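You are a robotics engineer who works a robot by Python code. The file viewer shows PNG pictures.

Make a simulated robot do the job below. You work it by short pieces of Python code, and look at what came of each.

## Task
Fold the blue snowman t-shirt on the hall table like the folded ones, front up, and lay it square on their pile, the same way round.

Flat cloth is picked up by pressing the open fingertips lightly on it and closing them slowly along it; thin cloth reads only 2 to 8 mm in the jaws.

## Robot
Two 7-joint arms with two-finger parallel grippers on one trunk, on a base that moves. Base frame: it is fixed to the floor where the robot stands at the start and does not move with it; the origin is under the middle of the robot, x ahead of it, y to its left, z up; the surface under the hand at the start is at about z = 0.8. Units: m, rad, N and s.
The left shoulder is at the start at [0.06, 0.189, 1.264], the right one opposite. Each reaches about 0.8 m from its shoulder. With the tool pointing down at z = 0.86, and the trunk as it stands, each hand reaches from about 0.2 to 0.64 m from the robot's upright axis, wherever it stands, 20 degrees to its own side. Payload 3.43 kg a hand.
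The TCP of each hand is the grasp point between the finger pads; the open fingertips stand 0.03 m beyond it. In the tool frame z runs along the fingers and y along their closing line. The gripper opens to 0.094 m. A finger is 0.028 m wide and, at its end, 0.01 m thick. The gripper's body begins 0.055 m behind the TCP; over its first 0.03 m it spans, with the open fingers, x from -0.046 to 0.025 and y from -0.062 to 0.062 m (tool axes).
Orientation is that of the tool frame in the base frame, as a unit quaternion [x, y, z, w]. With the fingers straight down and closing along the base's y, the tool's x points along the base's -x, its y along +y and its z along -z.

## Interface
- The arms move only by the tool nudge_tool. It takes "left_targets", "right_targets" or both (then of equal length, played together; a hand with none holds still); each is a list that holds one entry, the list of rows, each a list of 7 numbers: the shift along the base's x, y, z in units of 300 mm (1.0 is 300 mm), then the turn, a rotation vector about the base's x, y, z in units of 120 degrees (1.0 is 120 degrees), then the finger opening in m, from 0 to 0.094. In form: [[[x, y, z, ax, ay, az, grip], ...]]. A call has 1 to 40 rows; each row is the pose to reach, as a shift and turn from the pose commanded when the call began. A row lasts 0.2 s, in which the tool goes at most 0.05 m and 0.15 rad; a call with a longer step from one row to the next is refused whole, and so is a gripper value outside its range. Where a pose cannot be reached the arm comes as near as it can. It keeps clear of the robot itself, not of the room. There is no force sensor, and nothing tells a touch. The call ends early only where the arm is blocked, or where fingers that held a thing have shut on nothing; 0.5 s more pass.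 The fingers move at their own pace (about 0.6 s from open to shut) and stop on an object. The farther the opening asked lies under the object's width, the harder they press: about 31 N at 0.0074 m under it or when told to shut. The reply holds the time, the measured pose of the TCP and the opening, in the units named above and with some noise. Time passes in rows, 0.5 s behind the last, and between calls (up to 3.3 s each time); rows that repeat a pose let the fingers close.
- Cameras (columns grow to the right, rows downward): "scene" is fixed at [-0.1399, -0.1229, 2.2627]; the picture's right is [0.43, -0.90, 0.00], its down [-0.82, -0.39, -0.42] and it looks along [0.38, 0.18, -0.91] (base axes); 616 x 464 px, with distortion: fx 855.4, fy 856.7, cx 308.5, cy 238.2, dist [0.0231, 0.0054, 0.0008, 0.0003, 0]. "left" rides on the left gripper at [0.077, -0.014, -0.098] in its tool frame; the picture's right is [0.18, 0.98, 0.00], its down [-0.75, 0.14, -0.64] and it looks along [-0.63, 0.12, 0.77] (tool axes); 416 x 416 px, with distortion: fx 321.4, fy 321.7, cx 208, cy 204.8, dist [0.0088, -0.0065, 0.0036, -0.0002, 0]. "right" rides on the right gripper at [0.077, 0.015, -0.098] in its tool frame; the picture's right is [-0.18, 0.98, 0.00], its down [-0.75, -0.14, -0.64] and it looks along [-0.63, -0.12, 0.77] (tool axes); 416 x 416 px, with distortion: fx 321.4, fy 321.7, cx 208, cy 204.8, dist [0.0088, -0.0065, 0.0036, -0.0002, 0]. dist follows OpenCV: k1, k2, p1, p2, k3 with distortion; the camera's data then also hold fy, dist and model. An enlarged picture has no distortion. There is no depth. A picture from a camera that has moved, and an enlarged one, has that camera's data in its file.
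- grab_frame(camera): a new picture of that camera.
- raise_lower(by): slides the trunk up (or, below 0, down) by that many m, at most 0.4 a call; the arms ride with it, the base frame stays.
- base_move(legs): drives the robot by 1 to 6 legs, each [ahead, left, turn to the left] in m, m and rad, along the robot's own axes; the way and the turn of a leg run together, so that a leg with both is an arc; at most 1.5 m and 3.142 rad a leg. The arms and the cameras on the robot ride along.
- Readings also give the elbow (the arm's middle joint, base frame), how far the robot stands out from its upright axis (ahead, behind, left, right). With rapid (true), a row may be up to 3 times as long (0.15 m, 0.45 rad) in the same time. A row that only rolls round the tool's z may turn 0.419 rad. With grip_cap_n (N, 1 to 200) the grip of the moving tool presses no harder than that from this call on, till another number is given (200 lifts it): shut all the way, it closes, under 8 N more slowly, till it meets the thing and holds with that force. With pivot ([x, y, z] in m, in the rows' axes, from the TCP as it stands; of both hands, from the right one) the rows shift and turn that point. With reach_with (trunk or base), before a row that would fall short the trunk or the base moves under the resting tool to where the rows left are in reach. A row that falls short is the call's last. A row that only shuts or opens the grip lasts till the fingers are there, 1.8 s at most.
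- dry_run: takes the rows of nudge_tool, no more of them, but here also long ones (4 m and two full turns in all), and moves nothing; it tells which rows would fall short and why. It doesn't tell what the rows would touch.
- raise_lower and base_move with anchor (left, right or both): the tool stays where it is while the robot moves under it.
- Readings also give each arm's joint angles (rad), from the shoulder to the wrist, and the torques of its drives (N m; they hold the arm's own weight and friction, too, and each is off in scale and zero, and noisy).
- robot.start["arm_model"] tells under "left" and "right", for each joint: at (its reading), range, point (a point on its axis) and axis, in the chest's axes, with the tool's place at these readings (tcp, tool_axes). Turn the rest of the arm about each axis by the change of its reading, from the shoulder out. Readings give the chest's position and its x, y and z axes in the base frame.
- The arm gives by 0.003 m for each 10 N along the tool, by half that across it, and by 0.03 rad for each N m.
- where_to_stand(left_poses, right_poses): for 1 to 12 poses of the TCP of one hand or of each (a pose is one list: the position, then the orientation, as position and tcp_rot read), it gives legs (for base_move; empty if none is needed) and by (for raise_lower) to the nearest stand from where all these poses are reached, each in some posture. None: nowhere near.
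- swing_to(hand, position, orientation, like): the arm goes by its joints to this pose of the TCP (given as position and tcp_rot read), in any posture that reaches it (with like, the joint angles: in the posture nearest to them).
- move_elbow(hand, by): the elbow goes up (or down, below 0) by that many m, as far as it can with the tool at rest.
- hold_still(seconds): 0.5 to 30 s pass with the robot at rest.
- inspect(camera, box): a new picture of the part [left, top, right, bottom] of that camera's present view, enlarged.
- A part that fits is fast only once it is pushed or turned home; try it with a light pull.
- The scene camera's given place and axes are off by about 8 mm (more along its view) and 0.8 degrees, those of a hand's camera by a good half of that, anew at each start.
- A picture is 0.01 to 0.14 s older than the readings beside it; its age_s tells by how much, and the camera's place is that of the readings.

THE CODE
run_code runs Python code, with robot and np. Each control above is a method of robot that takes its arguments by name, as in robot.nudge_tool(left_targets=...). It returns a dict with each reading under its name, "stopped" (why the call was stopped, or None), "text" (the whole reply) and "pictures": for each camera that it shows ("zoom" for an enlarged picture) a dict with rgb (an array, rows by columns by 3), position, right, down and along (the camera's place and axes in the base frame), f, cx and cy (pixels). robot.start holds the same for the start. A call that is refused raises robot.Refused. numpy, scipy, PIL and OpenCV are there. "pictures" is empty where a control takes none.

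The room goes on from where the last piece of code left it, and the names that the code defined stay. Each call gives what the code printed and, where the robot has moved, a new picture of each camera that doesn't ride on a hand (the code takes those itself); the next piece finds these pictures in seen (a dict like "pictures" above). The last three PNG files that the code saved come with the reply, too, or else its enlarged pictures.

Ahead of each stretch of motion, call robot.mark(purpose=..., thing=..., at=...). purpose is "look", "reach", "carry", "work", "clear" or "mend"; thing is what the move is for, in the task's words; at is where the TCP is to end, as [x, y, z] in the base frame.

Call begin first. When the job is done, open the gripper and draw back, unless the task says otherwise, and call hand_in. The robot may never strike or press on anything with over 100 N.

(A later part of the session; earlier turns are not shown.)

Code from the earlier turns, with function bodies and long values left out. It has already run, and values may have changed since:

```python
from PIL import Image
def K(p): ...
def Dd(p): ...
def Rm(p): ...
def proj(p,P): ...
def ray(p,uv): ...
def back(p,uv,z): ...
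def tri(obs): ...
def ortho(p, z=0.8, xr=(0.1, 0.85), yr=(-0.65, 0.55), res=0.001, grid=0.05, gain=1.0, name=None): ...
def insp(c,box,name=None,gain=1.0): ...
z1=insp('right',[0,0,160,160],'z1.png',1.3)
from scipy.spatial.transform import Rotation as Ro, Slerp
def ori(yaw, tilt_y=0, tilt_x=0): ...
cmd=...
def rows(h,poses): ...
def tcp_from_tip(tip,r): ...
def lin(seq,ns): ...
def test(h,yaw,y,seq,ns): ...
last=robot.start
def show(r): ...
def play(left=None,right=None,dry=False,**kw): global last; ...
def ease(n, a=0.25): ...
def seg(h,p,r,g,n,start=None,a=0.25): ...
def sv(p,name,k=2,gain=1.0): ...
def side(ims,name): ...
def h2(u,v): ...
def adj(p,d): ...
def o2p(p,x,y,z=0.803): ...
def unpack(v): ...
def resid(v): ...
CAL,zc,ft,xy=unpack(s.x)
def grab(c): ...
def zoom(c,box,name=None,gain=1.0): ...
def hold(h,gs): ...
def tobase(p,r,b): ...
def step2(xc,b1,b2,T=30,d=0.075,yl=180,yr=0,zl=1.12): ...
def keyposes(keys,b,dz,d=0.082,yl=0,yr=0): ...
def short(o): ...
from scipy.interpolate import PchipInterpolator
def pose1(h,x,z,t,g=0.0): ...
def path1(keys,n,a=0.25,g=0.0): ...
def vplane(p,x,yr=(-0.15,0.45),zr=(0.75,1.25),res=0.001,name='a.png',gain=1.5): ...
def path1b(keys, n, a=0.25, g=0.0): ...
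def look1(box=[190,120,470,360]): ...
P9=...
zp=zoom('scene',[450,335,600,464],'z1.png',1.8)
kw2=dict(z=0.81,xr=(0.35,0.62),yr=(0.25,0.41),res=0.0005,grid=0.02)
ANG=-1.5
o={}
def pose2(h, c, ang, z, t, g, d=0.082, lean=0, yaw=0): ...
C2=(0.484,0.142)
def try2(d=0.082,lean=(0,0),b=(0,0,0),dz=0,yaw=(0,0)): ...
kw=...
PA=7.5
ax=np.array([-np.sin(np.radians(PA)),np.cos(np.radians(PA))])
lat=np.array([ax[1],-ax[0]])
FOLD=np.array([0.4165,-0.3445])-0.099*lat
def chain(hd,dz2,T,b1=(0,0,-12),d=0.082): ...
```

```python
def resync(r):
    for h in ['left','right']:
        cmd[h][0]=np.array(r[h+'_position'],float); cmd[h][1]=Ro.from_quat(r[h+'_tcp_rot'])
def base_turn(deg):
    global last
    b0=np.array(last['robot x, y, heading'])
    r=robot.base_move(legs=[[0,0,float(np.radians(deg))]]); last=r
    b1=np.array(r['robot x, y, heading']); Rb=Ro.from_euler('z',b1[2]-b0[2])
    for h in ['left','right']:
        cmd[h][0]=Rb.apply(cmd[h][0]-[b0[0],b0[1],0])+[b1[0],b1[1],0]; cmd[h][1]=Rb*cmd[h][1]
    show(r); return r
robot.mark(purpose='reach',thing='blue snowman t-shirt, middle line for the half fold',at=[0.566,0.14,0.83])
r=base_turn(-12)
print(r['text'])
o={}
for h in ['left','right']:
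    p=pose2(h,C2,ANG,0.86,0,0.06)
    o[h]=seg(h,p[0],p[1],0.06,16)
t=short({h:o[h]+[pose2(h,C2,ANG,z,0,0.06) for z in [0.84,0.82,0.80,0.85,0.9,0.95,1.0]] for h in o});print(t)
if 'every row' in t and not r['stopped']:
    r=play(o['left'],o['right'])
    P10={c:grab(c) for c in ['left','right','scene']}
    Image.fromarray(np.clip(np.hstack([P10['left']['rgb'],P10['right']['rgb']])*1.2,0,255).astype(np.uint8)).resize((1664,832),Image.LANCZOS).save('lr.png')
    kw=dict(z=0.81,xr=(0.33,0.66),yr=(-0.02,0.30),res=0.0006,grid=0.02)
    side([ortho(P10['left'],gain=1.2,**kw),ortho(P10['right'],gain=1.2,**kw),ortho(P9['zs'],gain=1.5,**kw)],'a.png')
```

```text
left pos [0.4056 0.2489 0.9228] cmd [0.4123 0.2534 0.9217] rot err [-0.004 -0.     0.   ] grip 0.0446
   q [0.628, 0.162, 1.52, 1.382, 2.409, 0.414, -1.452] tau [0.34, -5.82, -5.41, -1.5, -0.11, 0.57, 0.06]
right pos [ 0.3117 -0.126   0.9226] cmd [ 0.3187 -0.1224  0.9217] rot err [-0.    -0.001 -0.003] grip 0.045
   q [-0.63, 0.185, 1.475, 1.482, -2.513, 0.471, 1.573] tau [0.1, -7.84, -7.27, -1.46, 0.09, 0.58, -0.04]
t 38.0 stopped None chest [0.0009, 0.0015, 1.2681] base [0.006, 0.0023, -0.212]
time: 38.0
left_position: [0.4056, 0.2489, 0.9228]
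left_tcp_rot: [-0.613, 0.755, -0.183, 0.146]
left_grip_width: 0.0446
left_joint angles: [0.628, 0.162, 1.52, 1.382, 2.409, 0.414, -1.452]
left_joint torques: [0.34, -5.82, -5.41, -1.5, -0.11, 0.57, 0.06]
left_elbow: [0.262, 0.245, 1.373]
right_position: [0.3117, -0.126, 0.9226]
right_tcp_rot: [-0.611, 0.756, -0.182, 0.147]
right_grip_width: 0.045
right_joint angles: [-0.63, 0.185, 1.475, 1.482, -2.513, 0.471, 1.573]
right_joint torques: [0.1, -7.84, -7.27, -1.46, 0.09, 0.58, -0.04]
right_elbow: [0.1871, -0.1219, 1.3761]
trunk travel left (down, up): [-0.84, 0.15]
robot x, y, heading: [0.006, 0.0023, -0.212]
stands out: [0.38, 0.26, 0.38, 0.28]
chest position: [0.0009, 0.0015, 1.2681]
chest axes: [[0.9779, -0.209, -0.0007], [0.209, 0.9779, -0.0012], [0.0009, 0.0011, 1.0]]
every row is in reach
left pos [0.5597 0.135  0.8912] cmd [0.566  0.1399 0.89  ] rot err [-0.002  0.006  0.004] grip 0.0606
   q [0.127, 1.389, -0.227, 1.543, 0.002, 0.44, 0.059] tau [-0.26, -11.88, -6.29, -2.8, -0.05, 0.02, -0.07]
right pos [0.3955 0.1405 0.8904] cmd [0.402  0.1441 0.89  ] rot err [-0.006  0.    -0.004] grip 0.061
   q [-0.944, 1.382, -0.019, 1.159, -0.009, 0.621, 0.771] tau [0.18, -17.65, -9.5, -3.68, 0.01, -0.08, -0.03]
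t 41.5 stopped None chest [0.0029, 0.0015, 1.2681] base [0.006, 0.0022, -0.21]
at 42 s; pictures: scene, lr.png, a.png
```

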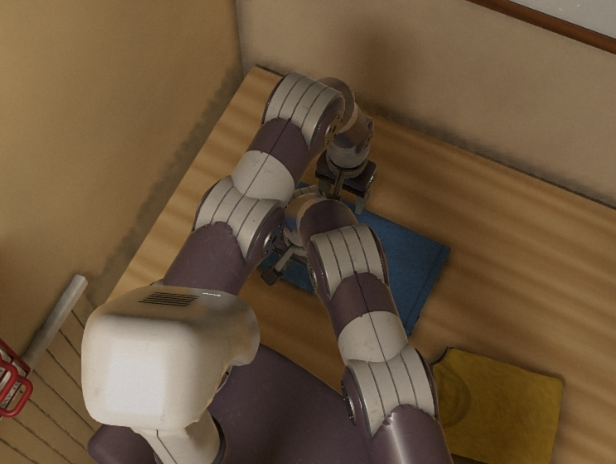

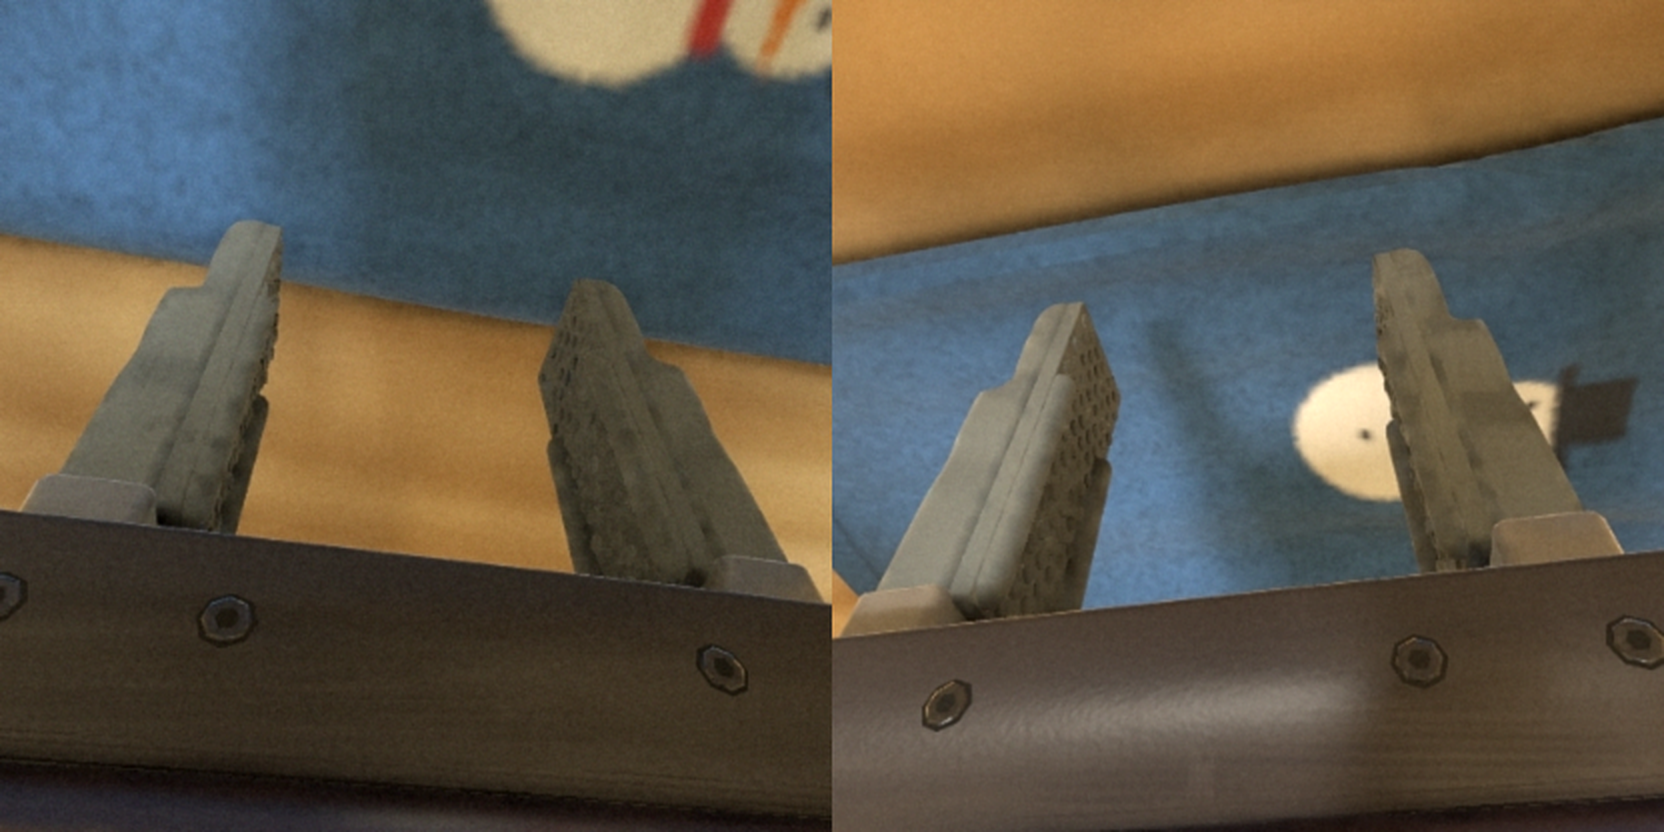

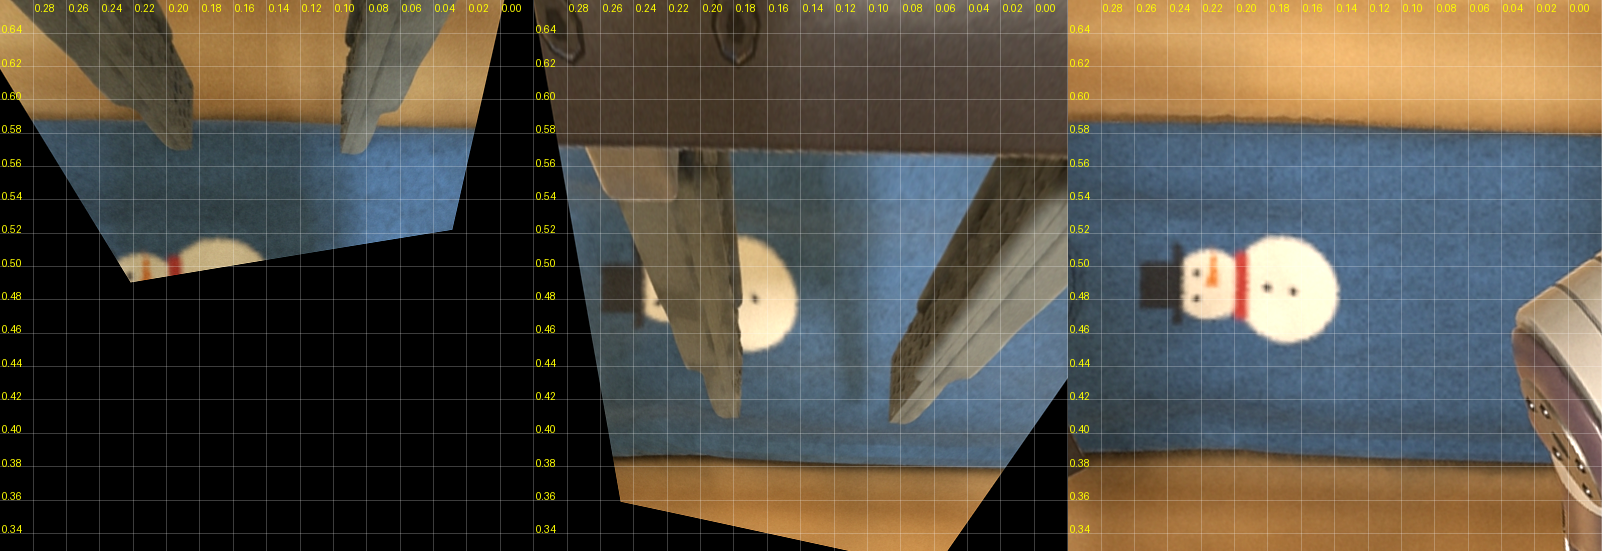

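```python
zp=zoom('scene',[415,330,585,464],'z1.png',1.8)
ortho(zp,gain=1.8,z=0.825,xr=(0.17,0.46),yr=(-0.42,-0.09),res=0.0004,grid=0.02,name='b.png')
for h in ['left','right']:
    cmd[h][0]=np.array(last[h+'_position'])+[0.0005,0.0005,0]; cmd[h][0][2]=0.89
C2=(0.4845,0.1435)
pl=pose2('left',C2,ANG,0.802,0,0.06,d=0.083);pr=pose2('right',C2,ANG,0.8005,0,0.06,d=0.083)
print(pl[0],pr[0])
r=play(seg('left',pl[0],pl[1],0.06,7,a=0.4),seg('right',pr[0],pr[1],0.06,7,a=0.4))
def lr(gain=1.3):
    P={c:grab(c) for c in ['left','right','scene']}
    Image.fromarray(np.clip(np.hstack([P['left']['rgb'],P['right']['rgb']])*gain,0,255).astype(np.uint8)).resize((1664,832),Image.LANCZOS).save('lr.png')
    return P
P11=lr()
```

```text
[0.56747156 0.14132731 0.832     ] [0.40152844 0.14567269 0.8305    ]
left pos [0.5669 0.1405 0.8363] cmd [0.5675 0.1413 0.832 ] rot err [-0.004  0.008  0.004] grip 0.0578
   q [0.141, 1.564, -0.215, 1.34, 0.007, 0.457, 0.038] tau [0.58, -8.77, -4.49, -2.46, -0.06, -0.12, -0.11]
right pos [0.401  0.1454 0.8326] cmd [0.4015 0.1457 0.8305] rot err [-0.002 -0.002 -0.002] grip 0.061
   q [-0.942, 1.607, -0.049, 0.92, -0.003, 0.663, 0.764] tau [0.71, -15.25, -7.94, -3.0, -0.08, -0.05, 0.03]
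t 43.9 stopped None chest [0.0012, 0.0009, 1.2682] base [0.0059, 0.0022, -0.21]
at 44 s; pictures: scene, z1.png, b.png, lr.png
```

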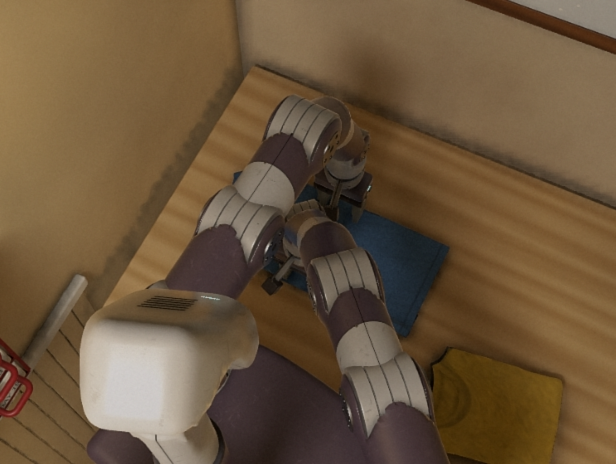

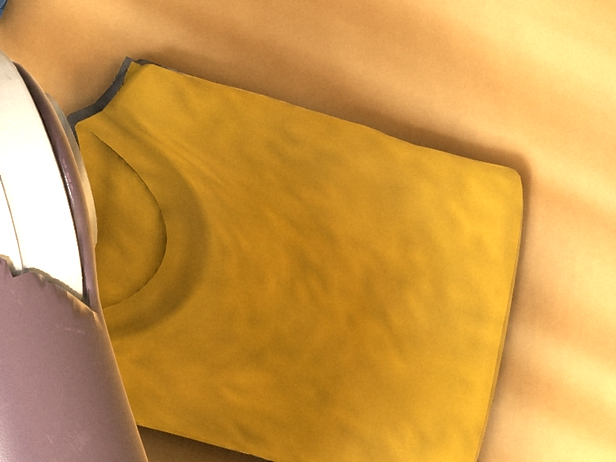

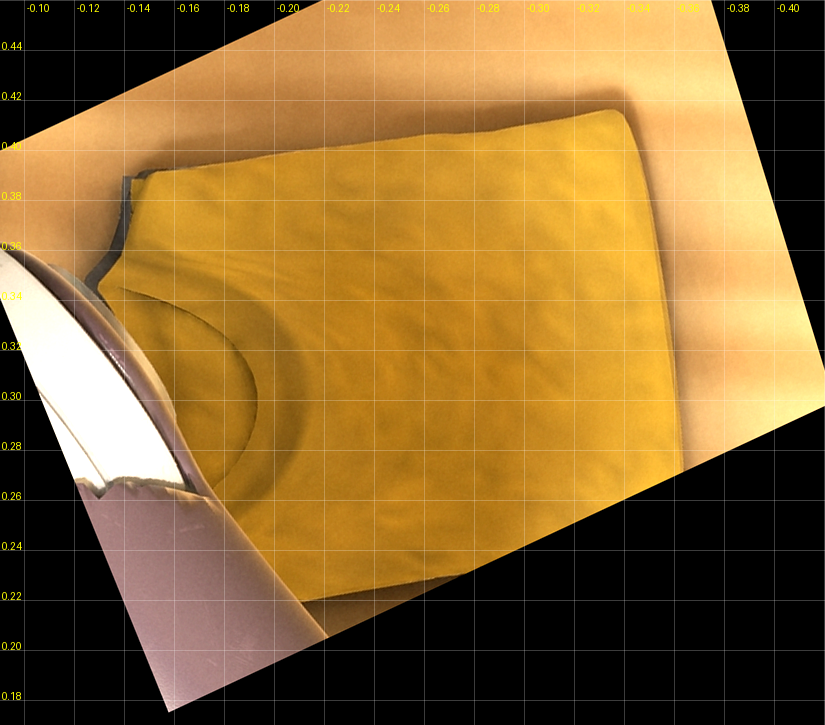

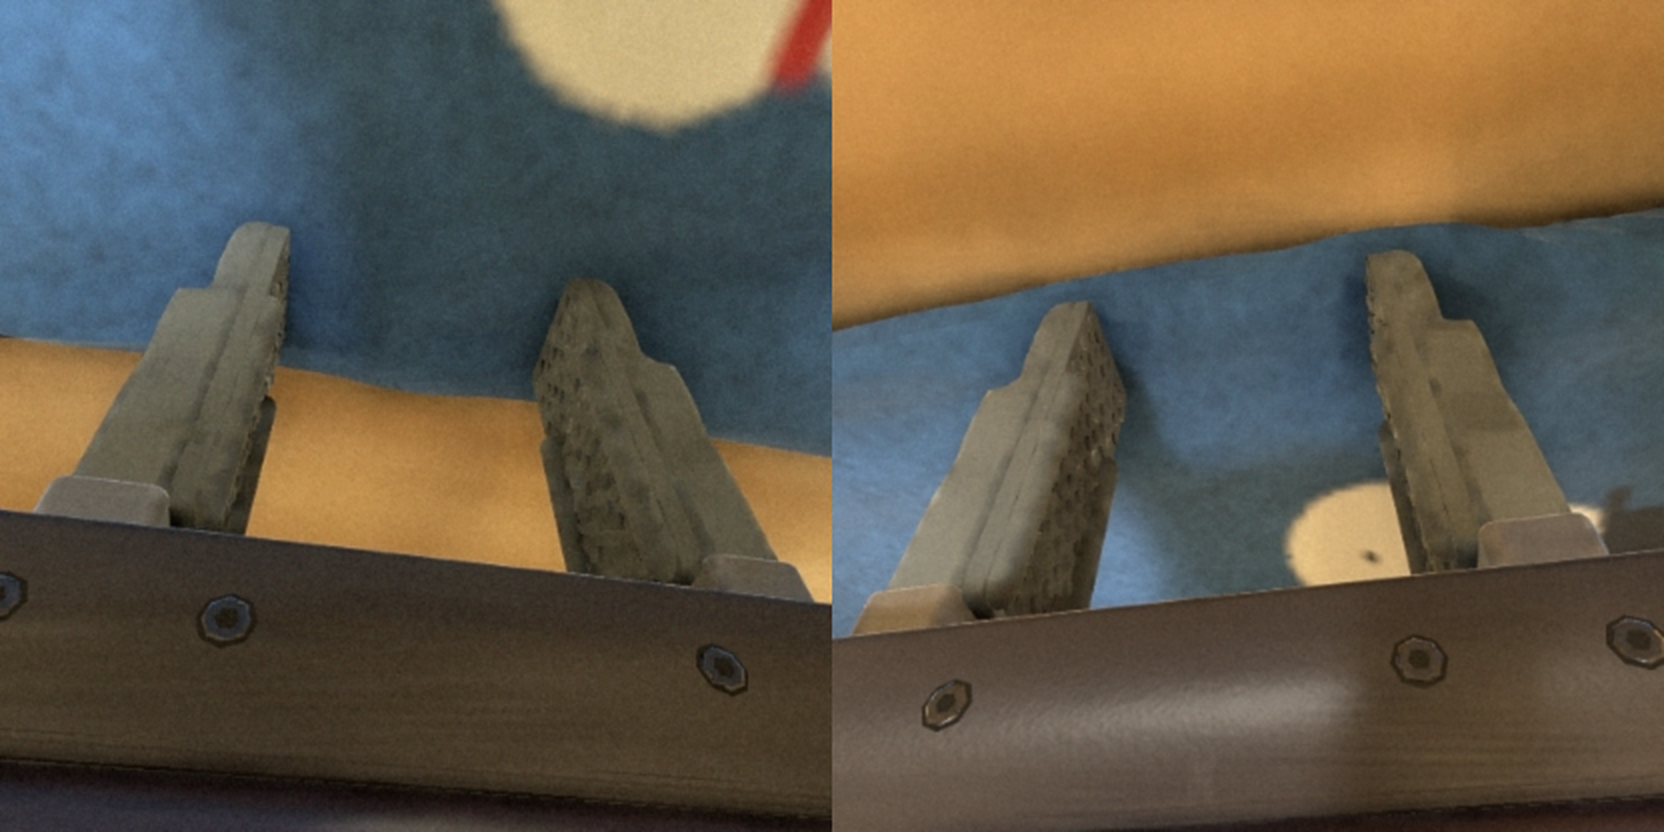

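```python
gs=[0.054,0.048,0.042,0.036,0.03,0.024,0.018,0.012,0.006,0.0]
r=play(left=hold('left',gs),right=hold('right',gs))
P12=lr()
zr=zoom('right',[150,95,250,195],'z1.png',2.0)
```

```text
left pos [0.5671 0.1407 0.8365] cmd [0.5675 0.1413 0.832 ] rot err [-0.006  0.002  0.004] grip 0.007
   q [0.143, 1.559, -0.211, 1.349, 0.01, 0.445, 0.033] tau [0.83, -9.0, -4.45, -1.81, -0.29, 0.09, -0.07]
right pos [0.4013 0.1452 0.8333] cmd [0.4015 0.1457 0.8305] rot err [-0.002  0.    -0.004] grip 0.0083
   q [-0.942, 1.602, -0.047, 0.923, -0.003, 0.661, 0.764] tau [-0.25, -15.13, -8.34, -3.47, 0.11, -0.14, -0.01]
t 52.5 stopped None chest [0.0017, 0.0006, 1.2682] base [0.006, 0.0022, -0.21]
at 53 s; pictures: scene, lr.png, z1.png
```

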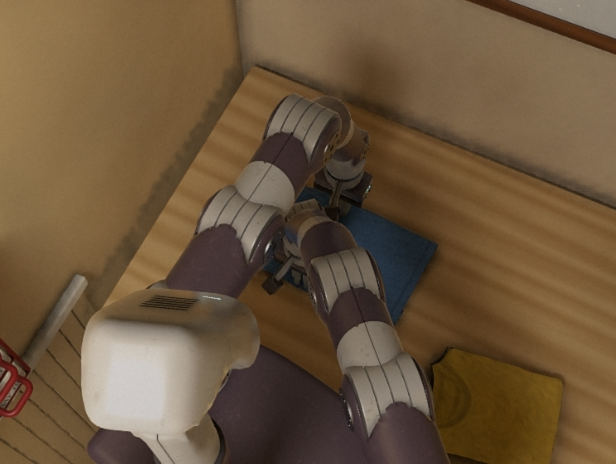

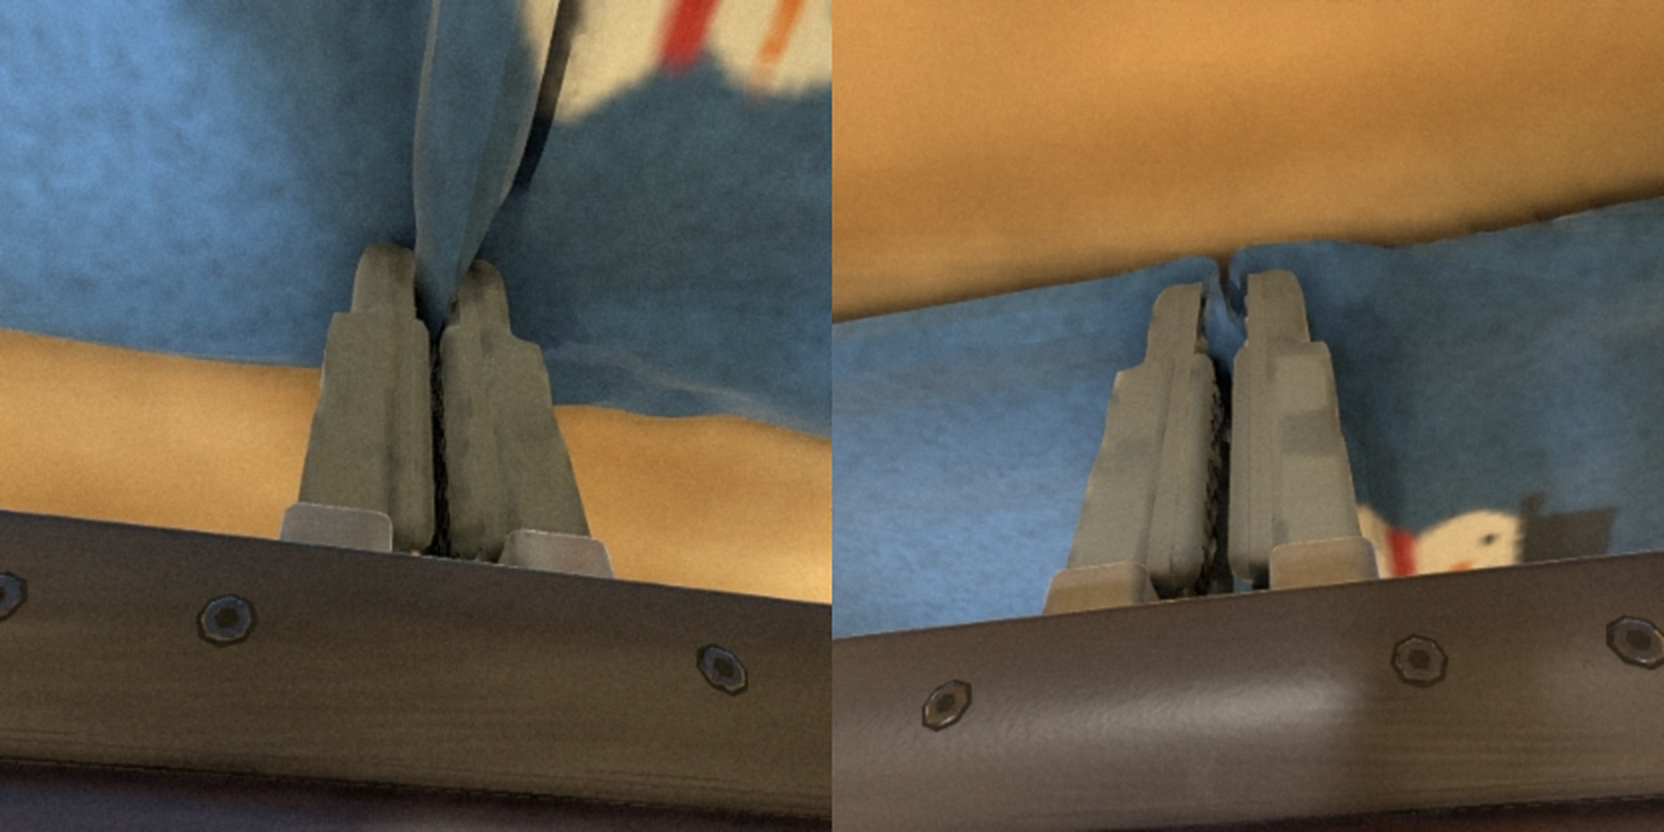

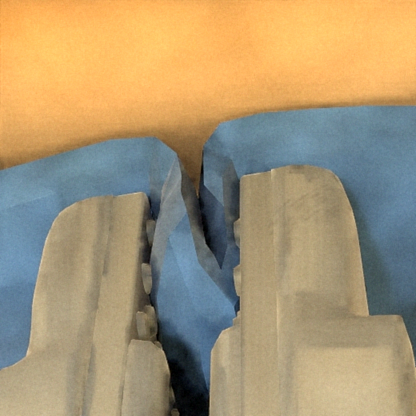

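```python
PA=8.3
ax=np.array([-np.sin(np.radians(PA)),np.cos(np.radians(PA))]); lat=np.array([ax[1],-ax[0]])
FOLD=np.array([0.3295,-0.3565]); st=FOLD+0.225*ax
TURN=-50
rel=Ro.from_euler('z',-TURN,degrees=True).apply([*st,0])[:2]; ang=PA-TURN
print(st,rel,ang)
n=28
tt=np.arange(1,n+1)/n
def sm(u): u=np.clip(u,0,1); return u*u*(3-2*u)
o={}
for h in ['left','right']:
    z0=0.802 if h=='left' else 0.8005
    o[h]=[pose2(h,np.array(C2)+(rel-C2)*sm((t-0.38)/0.62),ANG+(ang-ANG)*sm((t-0.42)/0.58),z0+(1.06-z0)*sm(t/0.6),0,0.0,d=0.083) for t in tt]
t=short(o);print(t)
if 'every row' in t:
    robot.mark(purpose='carry',thing='blue snowman t-shirt: lift it at the middle line, which folds it in half',at=o['left'][-1][0].tolist())
    r=play(o['left'],o['right'])
    P13=lr()
    zs=zoom('scene',[130,150,400,400],'z2.png',1.7)
```

```text
[ 0.29701985 -0.1338567 ] [0.29346086 0.14148898] 58.3
every row is in reach
left pos [0.3363 0.211  1.0906] cmd [0.3371 0.2121 1.09  ] rot err [-0.005 -0.003  0.002] grip 0.0062
   q [0.374, 0.25, 0.192, 2.447, 0.019, 0.25, 0.838] tau [0.72, -5.2, -4.44, -2.56, -0.12, -0.08, -0.06]
right pos [0.2493 0.0702 1.0908] cmd [0.2498 0.0709 1.09  ] rot err [-0.003  0.001 -0.003] grip 0.0078
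   q [-1.072, 0.621, -0.138, 2.182, -0.002, 0.478, -0.152] tau [-0.14, -11.3, -6.7, -3.15, -0.1, 0.38, 0.04]
t 58.4 stopped None chest [0.0012, 0.0012, 1.2671] base [0.006, 0.0022, -0.21]
at 59 s; pictures: scene, lr.png, z2.png
```

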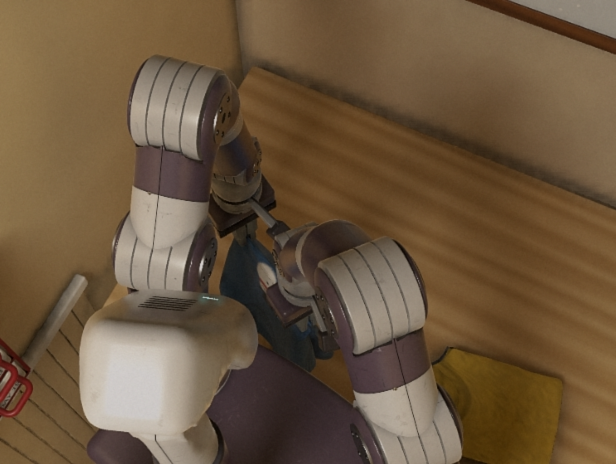

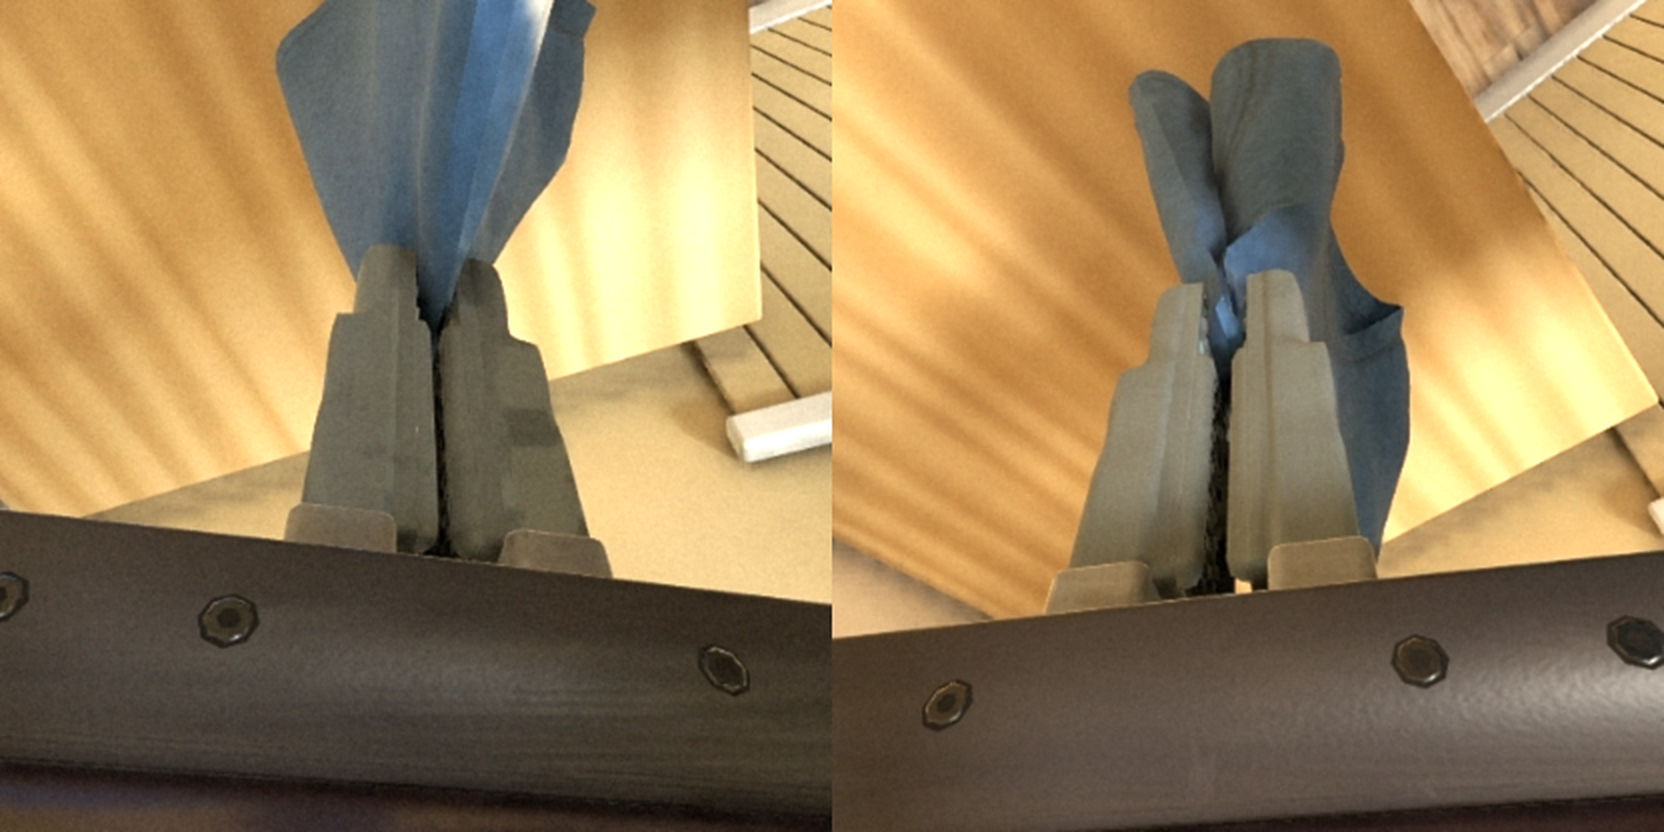

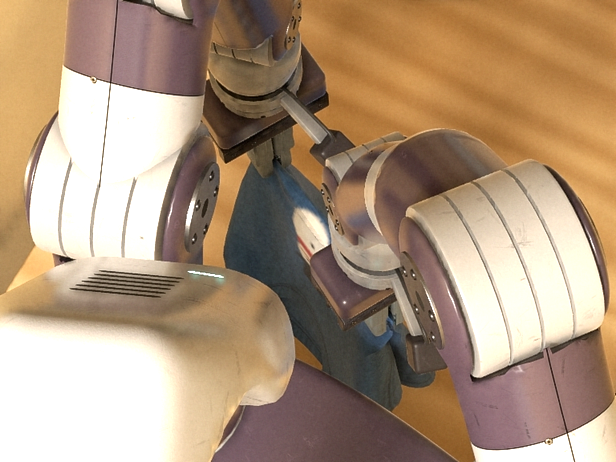

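```python
def base_turn(deg):
    global last
    before={h:(np.array(last[h+'_position'])-cmd[h][0]) for h in ['left','right']}
    a0=np.array(last['chest axes'][0]) if False else None
    r0=last
    r=robot.base_move(legs=[[0,0,float(np.radians(deg))]]); last=r
    A0=np.array(r0['chest axes']);A1=np.array(r['chest axes'])
    dth=np.arctan2(A1[0][1],A1[0][0])-np.arctan2(A0[0][1],A0[0][0]); Rb=Ro.from_euler('z',dth)
    for h in ['left','right']:
        cmd[h][0]=np.array(r[h+'_position'])-Rb.apply(before[h]); cmd[h][1]=Rb*cmd[h][1]
    print('turned',np.degrees(dth)); show(r); return r
robot.mark(purpose='carry',thing='blue snowman t-shirt to the pile of folded shirts',at=[0.379,-0.122,1.09])
r=base_turn(TURN)
P14=lr(1.1)
zs=zoom('scene',[340,260,616,464],'z2.png',1.7)
kw=dict(z=0.825,xr=(0.15,0.50),yr=(-0.42,0.02),res=0.0006,grid=0.02)
side([ortho(P14['left'],gain=1.1,**kw),ortho(P14['right'],gain=1.1,**kw)],'a.png')
```

```text
turned -51.2264535936853
left pos [ 0.3759 -0.1296  1.0906] cmd [ 0.3772 -0.1295  1.09  ] rot err [-0.004  0.004  0.003] grip 0.0062
   q [0.375, 0.251, 0.192, 2.445, 0.017, 0.251, 0.838] tau [0.35, -5.71, -4.17, -2.46, -0.09, -0.12, -0.13]
right pos [ 0.2115 -0.1506  1.091 ] cmd [ 0.2124 -0.1506  1.0902] rot err [-0.     0.004 -0.003] grip 0.0077
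   q [-1.072, 0.623, -0.138, 2.18, -0.002, 0.48, -0.152] tau [-0.19, -11.12, -6.55, -3.17, -0.06, 0.37, 0.08]
t 62.0 stopped None chest [0.0016, -0.0007, 1.2671] base [-0.0013, 0.0002, -1.108]
at 63 s; pictures: scene, lr.png, z2.png, a.png
```

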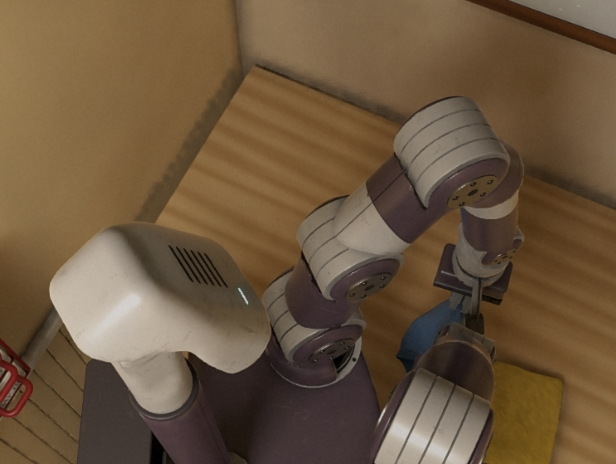

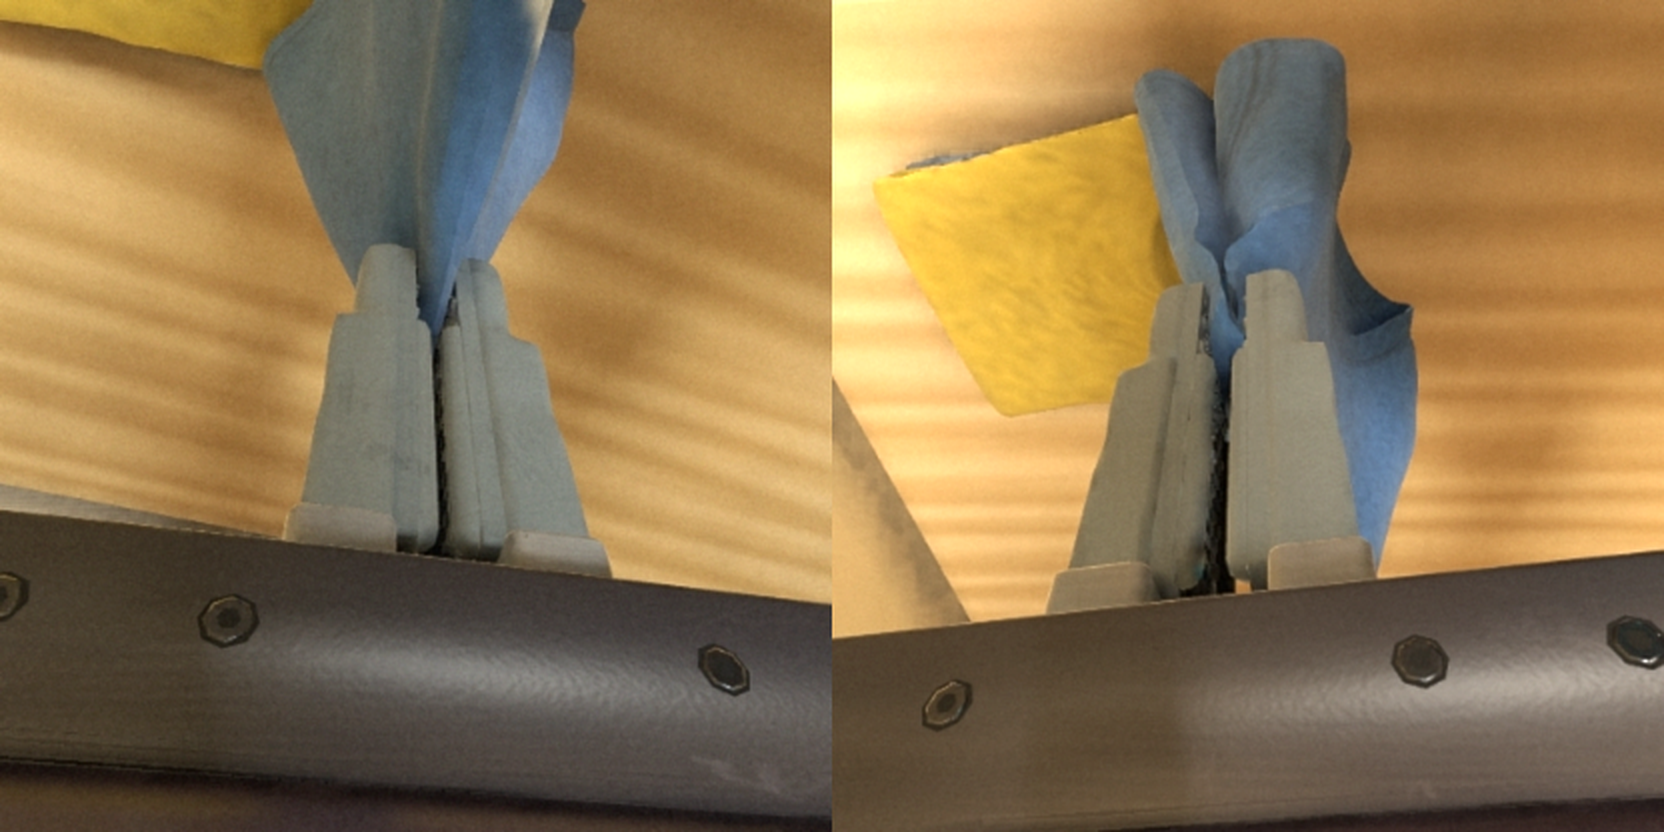

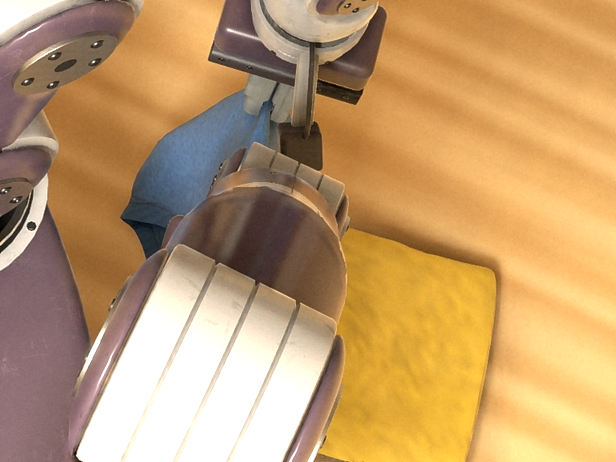

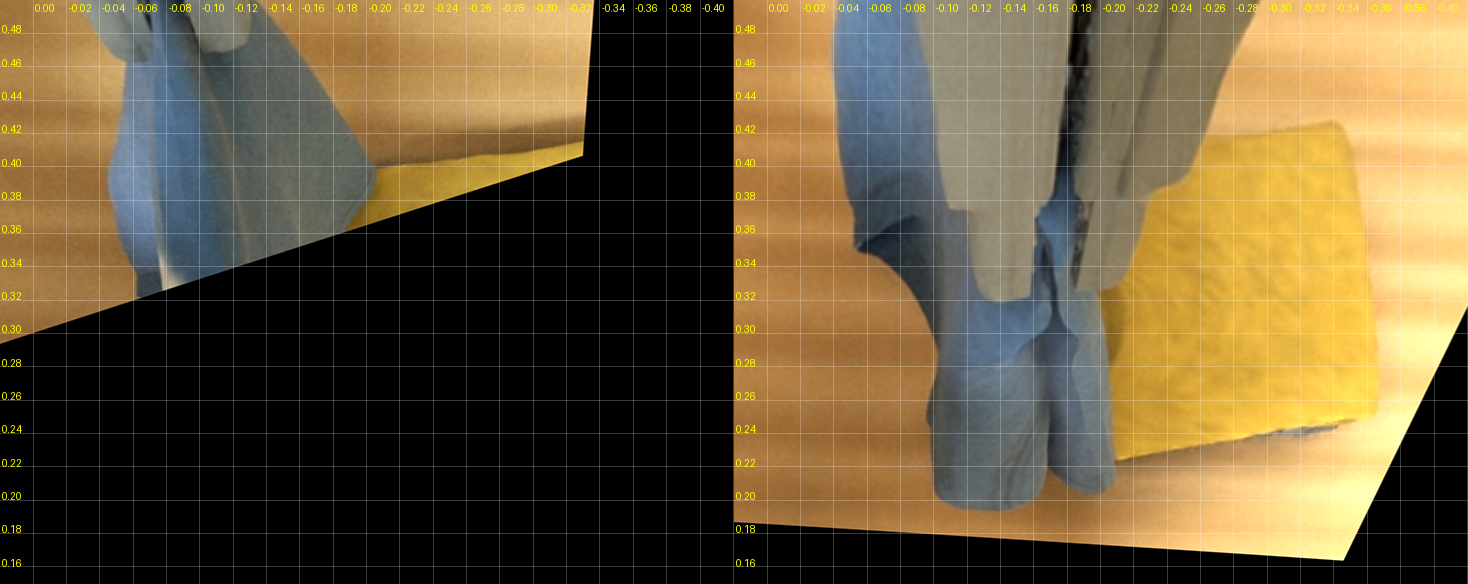

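```python
PA=8.2
ax=np.array([-np.sin(np.radians(PA)),np.cos(np.radians(PA))]); lat=np.array([ax[1],-ax[0]])
FOLD=np.array([0.331,-0.356])
mid=(cmd['left'][0]+cmd['right'][0])[:2]/2; dv=cmd['left'][0]-cmd['right'][0]
a0=(mid-FOLD)@ax; l0=(mid-FOLD)@lat; ang0=np.degrees(np.arctan2(dv[1],dv[0]))
print(a0,l0,ang0,np.linalg.norm(dv))
def path2(keys,n,a=0.25,g=0.0,d=0.083):
    # keys: a, z, tilt, lateral, angle
    keys=np.array(keys,float)
    s=np.r_[0,np.cumsum(np.linalg.norm(np.diff(keys[:,:2],axis=0),axis=1))];s/=s[-1]
    v=PchipInterpolator(s,keys)(ease(n,a))
    return {h:[pose2(h,FOLD+aa*ax+l*lat,an,z,t,g,d) for aa,z,t,l,an in v] for h in ['left','right']}
oA=path2([(a0,1.06,0,l0,ang0),(0.262,1.055,4,0,PA),(0.29,1.035,8,0,PA),(0.296,1.012,10,0,PA)],10,a=0.35)
oB=path2([(0.296,1.012,10,0,PA),(0.25,1.008,12,0,PA),(0.20,1.005,14,0,PA),(0.165,0.99,15,0,PA),(0.135,0.966,15,0,PA)],14,a=0.25)
oC=path2([(0.135,0.966,15,0,PA),(0.09,0.923,15,0,PA),(0.055,0.884,15,0,PA),(0.022,0.852,15,0,PA)],12)
o={h:oA[h]+oB[h] for h in oA}
t=short({h:o[h]+oC[h] for h in o});print(t)
```

```text
0.2188959363937651 -0.0050235297185551005 7.29054997101964 0.16622581905073397
right: row 4, 5, 6, 7, 8, 9, 10, 11, 12, 13, 14 (row 4: the arm would meet the robot's body; short by 0.014 m and 0.017
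at 64 s; pictures: scene
```

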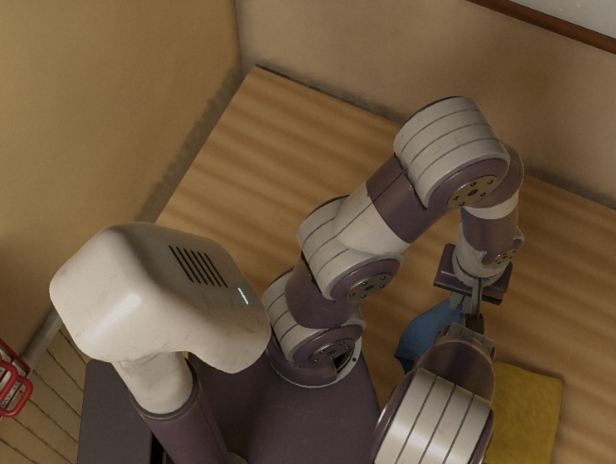

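```python
for amax,T in [(0.29,20),(0.29,28),(0.275,20),(0.275,28),(0.26,25),(0.29,35)]:
    oA=path2([(a0,1.06,0,l0,ang0),((a0+amax)/2+0.003,1.05,T*0.55,0,PA),(amax-0.005,1.03,T*0.9,0,PA),(amax,1.012,T,0,PA)],10,a=0.35)
    oB=path2([(amax,1.012,T,0,PA),(0.24,1.008,T,0,PA),(0.20,1.005,T-1,0,PA),(0.165,0.99,T-3,0,PA),(0.135,0.966,min(T-3,22),0,PA)],14,a=0.25)
    oC=path2([(0.135,0.966,min(T-3,22),0,PA),(0.09,0.923,18,0,PA),(0.055,0.884,17,0,PA),(0.022,0.852,16,0,PA)],12)
    o={h:oA[h]+oB[h] for h in oA}
    print(amax,T,short({h:o[h]+oC[h] for h in o}))
```

```text
0.29 20 right: row 5, 6, 7, 8, 9, 10, 11, 12 (row 5: the arm would meet the robot's body; short by 0.009 m and 0.052
0.29 28 right: row 6, 7, 8, 9, 10, 11 (row 6: the arm would meet the robot's body; short by 0.007 m and 0.035
0.275 20 right: row 6, 7, 8, 9, 10, 11 (row 6: the arm would meet the robot's body; short by 0.005 m and 0.017
0.275 28 every row is in reach
0.26 25 every row is in reach
0.29 35 every row is in reach
at 64 s; pictures: scene
```

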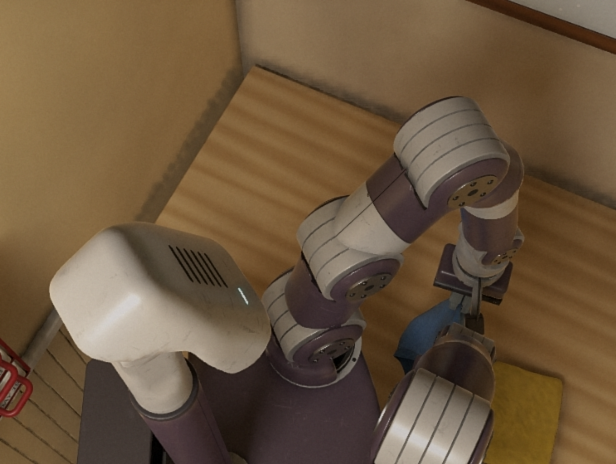

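```python
amax,T=0.275,30
oA=path2([(a0,1.06,0,l0,ang0),((a0+amax)/2+0.003,1.05,T*0.55,0,PA),(amax-0.005,1.03,T*0.9,0,PA),(amax,1.012,T,0,PA)],10,a=0.35)
t=short(oA);print(t)
if 'every row' in t:
    robot.mark(purpose='carry',thing='blue snowman t-shirt: lay it on the pile, collar end first',at=pose2('left',FOLD+0.022*ax,PA,0.852,16,0)[0].tolist())
    r=play(oA['left'],oA['right'])
    P15=lr(1.1)
    zs=zoom('scene',[340,260,616,464],'z2.png',1.7)
    kw=dict(z=0.825,xr=(0.15,0.50),yr=(-0.38,0.06),res=0.0006,grid=0.02)
    side([ortho(P15['left'],gain=1.1,**kw),ortho(P15['right'],gain=1.1,**kw)],'a.png')
```

```text
every row is in reach
left pos [ 0.3744 -0.087   1.0386] cmd [ 0.3761 -0.0868  1.038 ] rot err [-0.004 -0.     0.004] grip 0.0062
   q [0.253, 0.559, 0.279, 2.19, -0.485, 0.616, 1.468] tau [0.54, -7.36, -4.33, -0.43, -0.26, 0.45, -0.05]
right pos [ 0.2109 -0.1111  1.0381] cmd [ 0.2118 -0.1105  1.038 ] rot err [-0.003  0.003  0.001] grip 0.0076
   q [-0.908, 0.834, -0.051, 2.035, 0.822, 0.695, -1.079] tau [-0.31, -13.31, -7.17, -1.93, 0.15, 0.68, 0.05]
t 66.4 stopped None chest [0.0022, -0.0004, 1.2671] base [-0.0013, 0.0002, -1.108]
at 67 s; pictures: scene, lr.png, z2.png, a.png
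```

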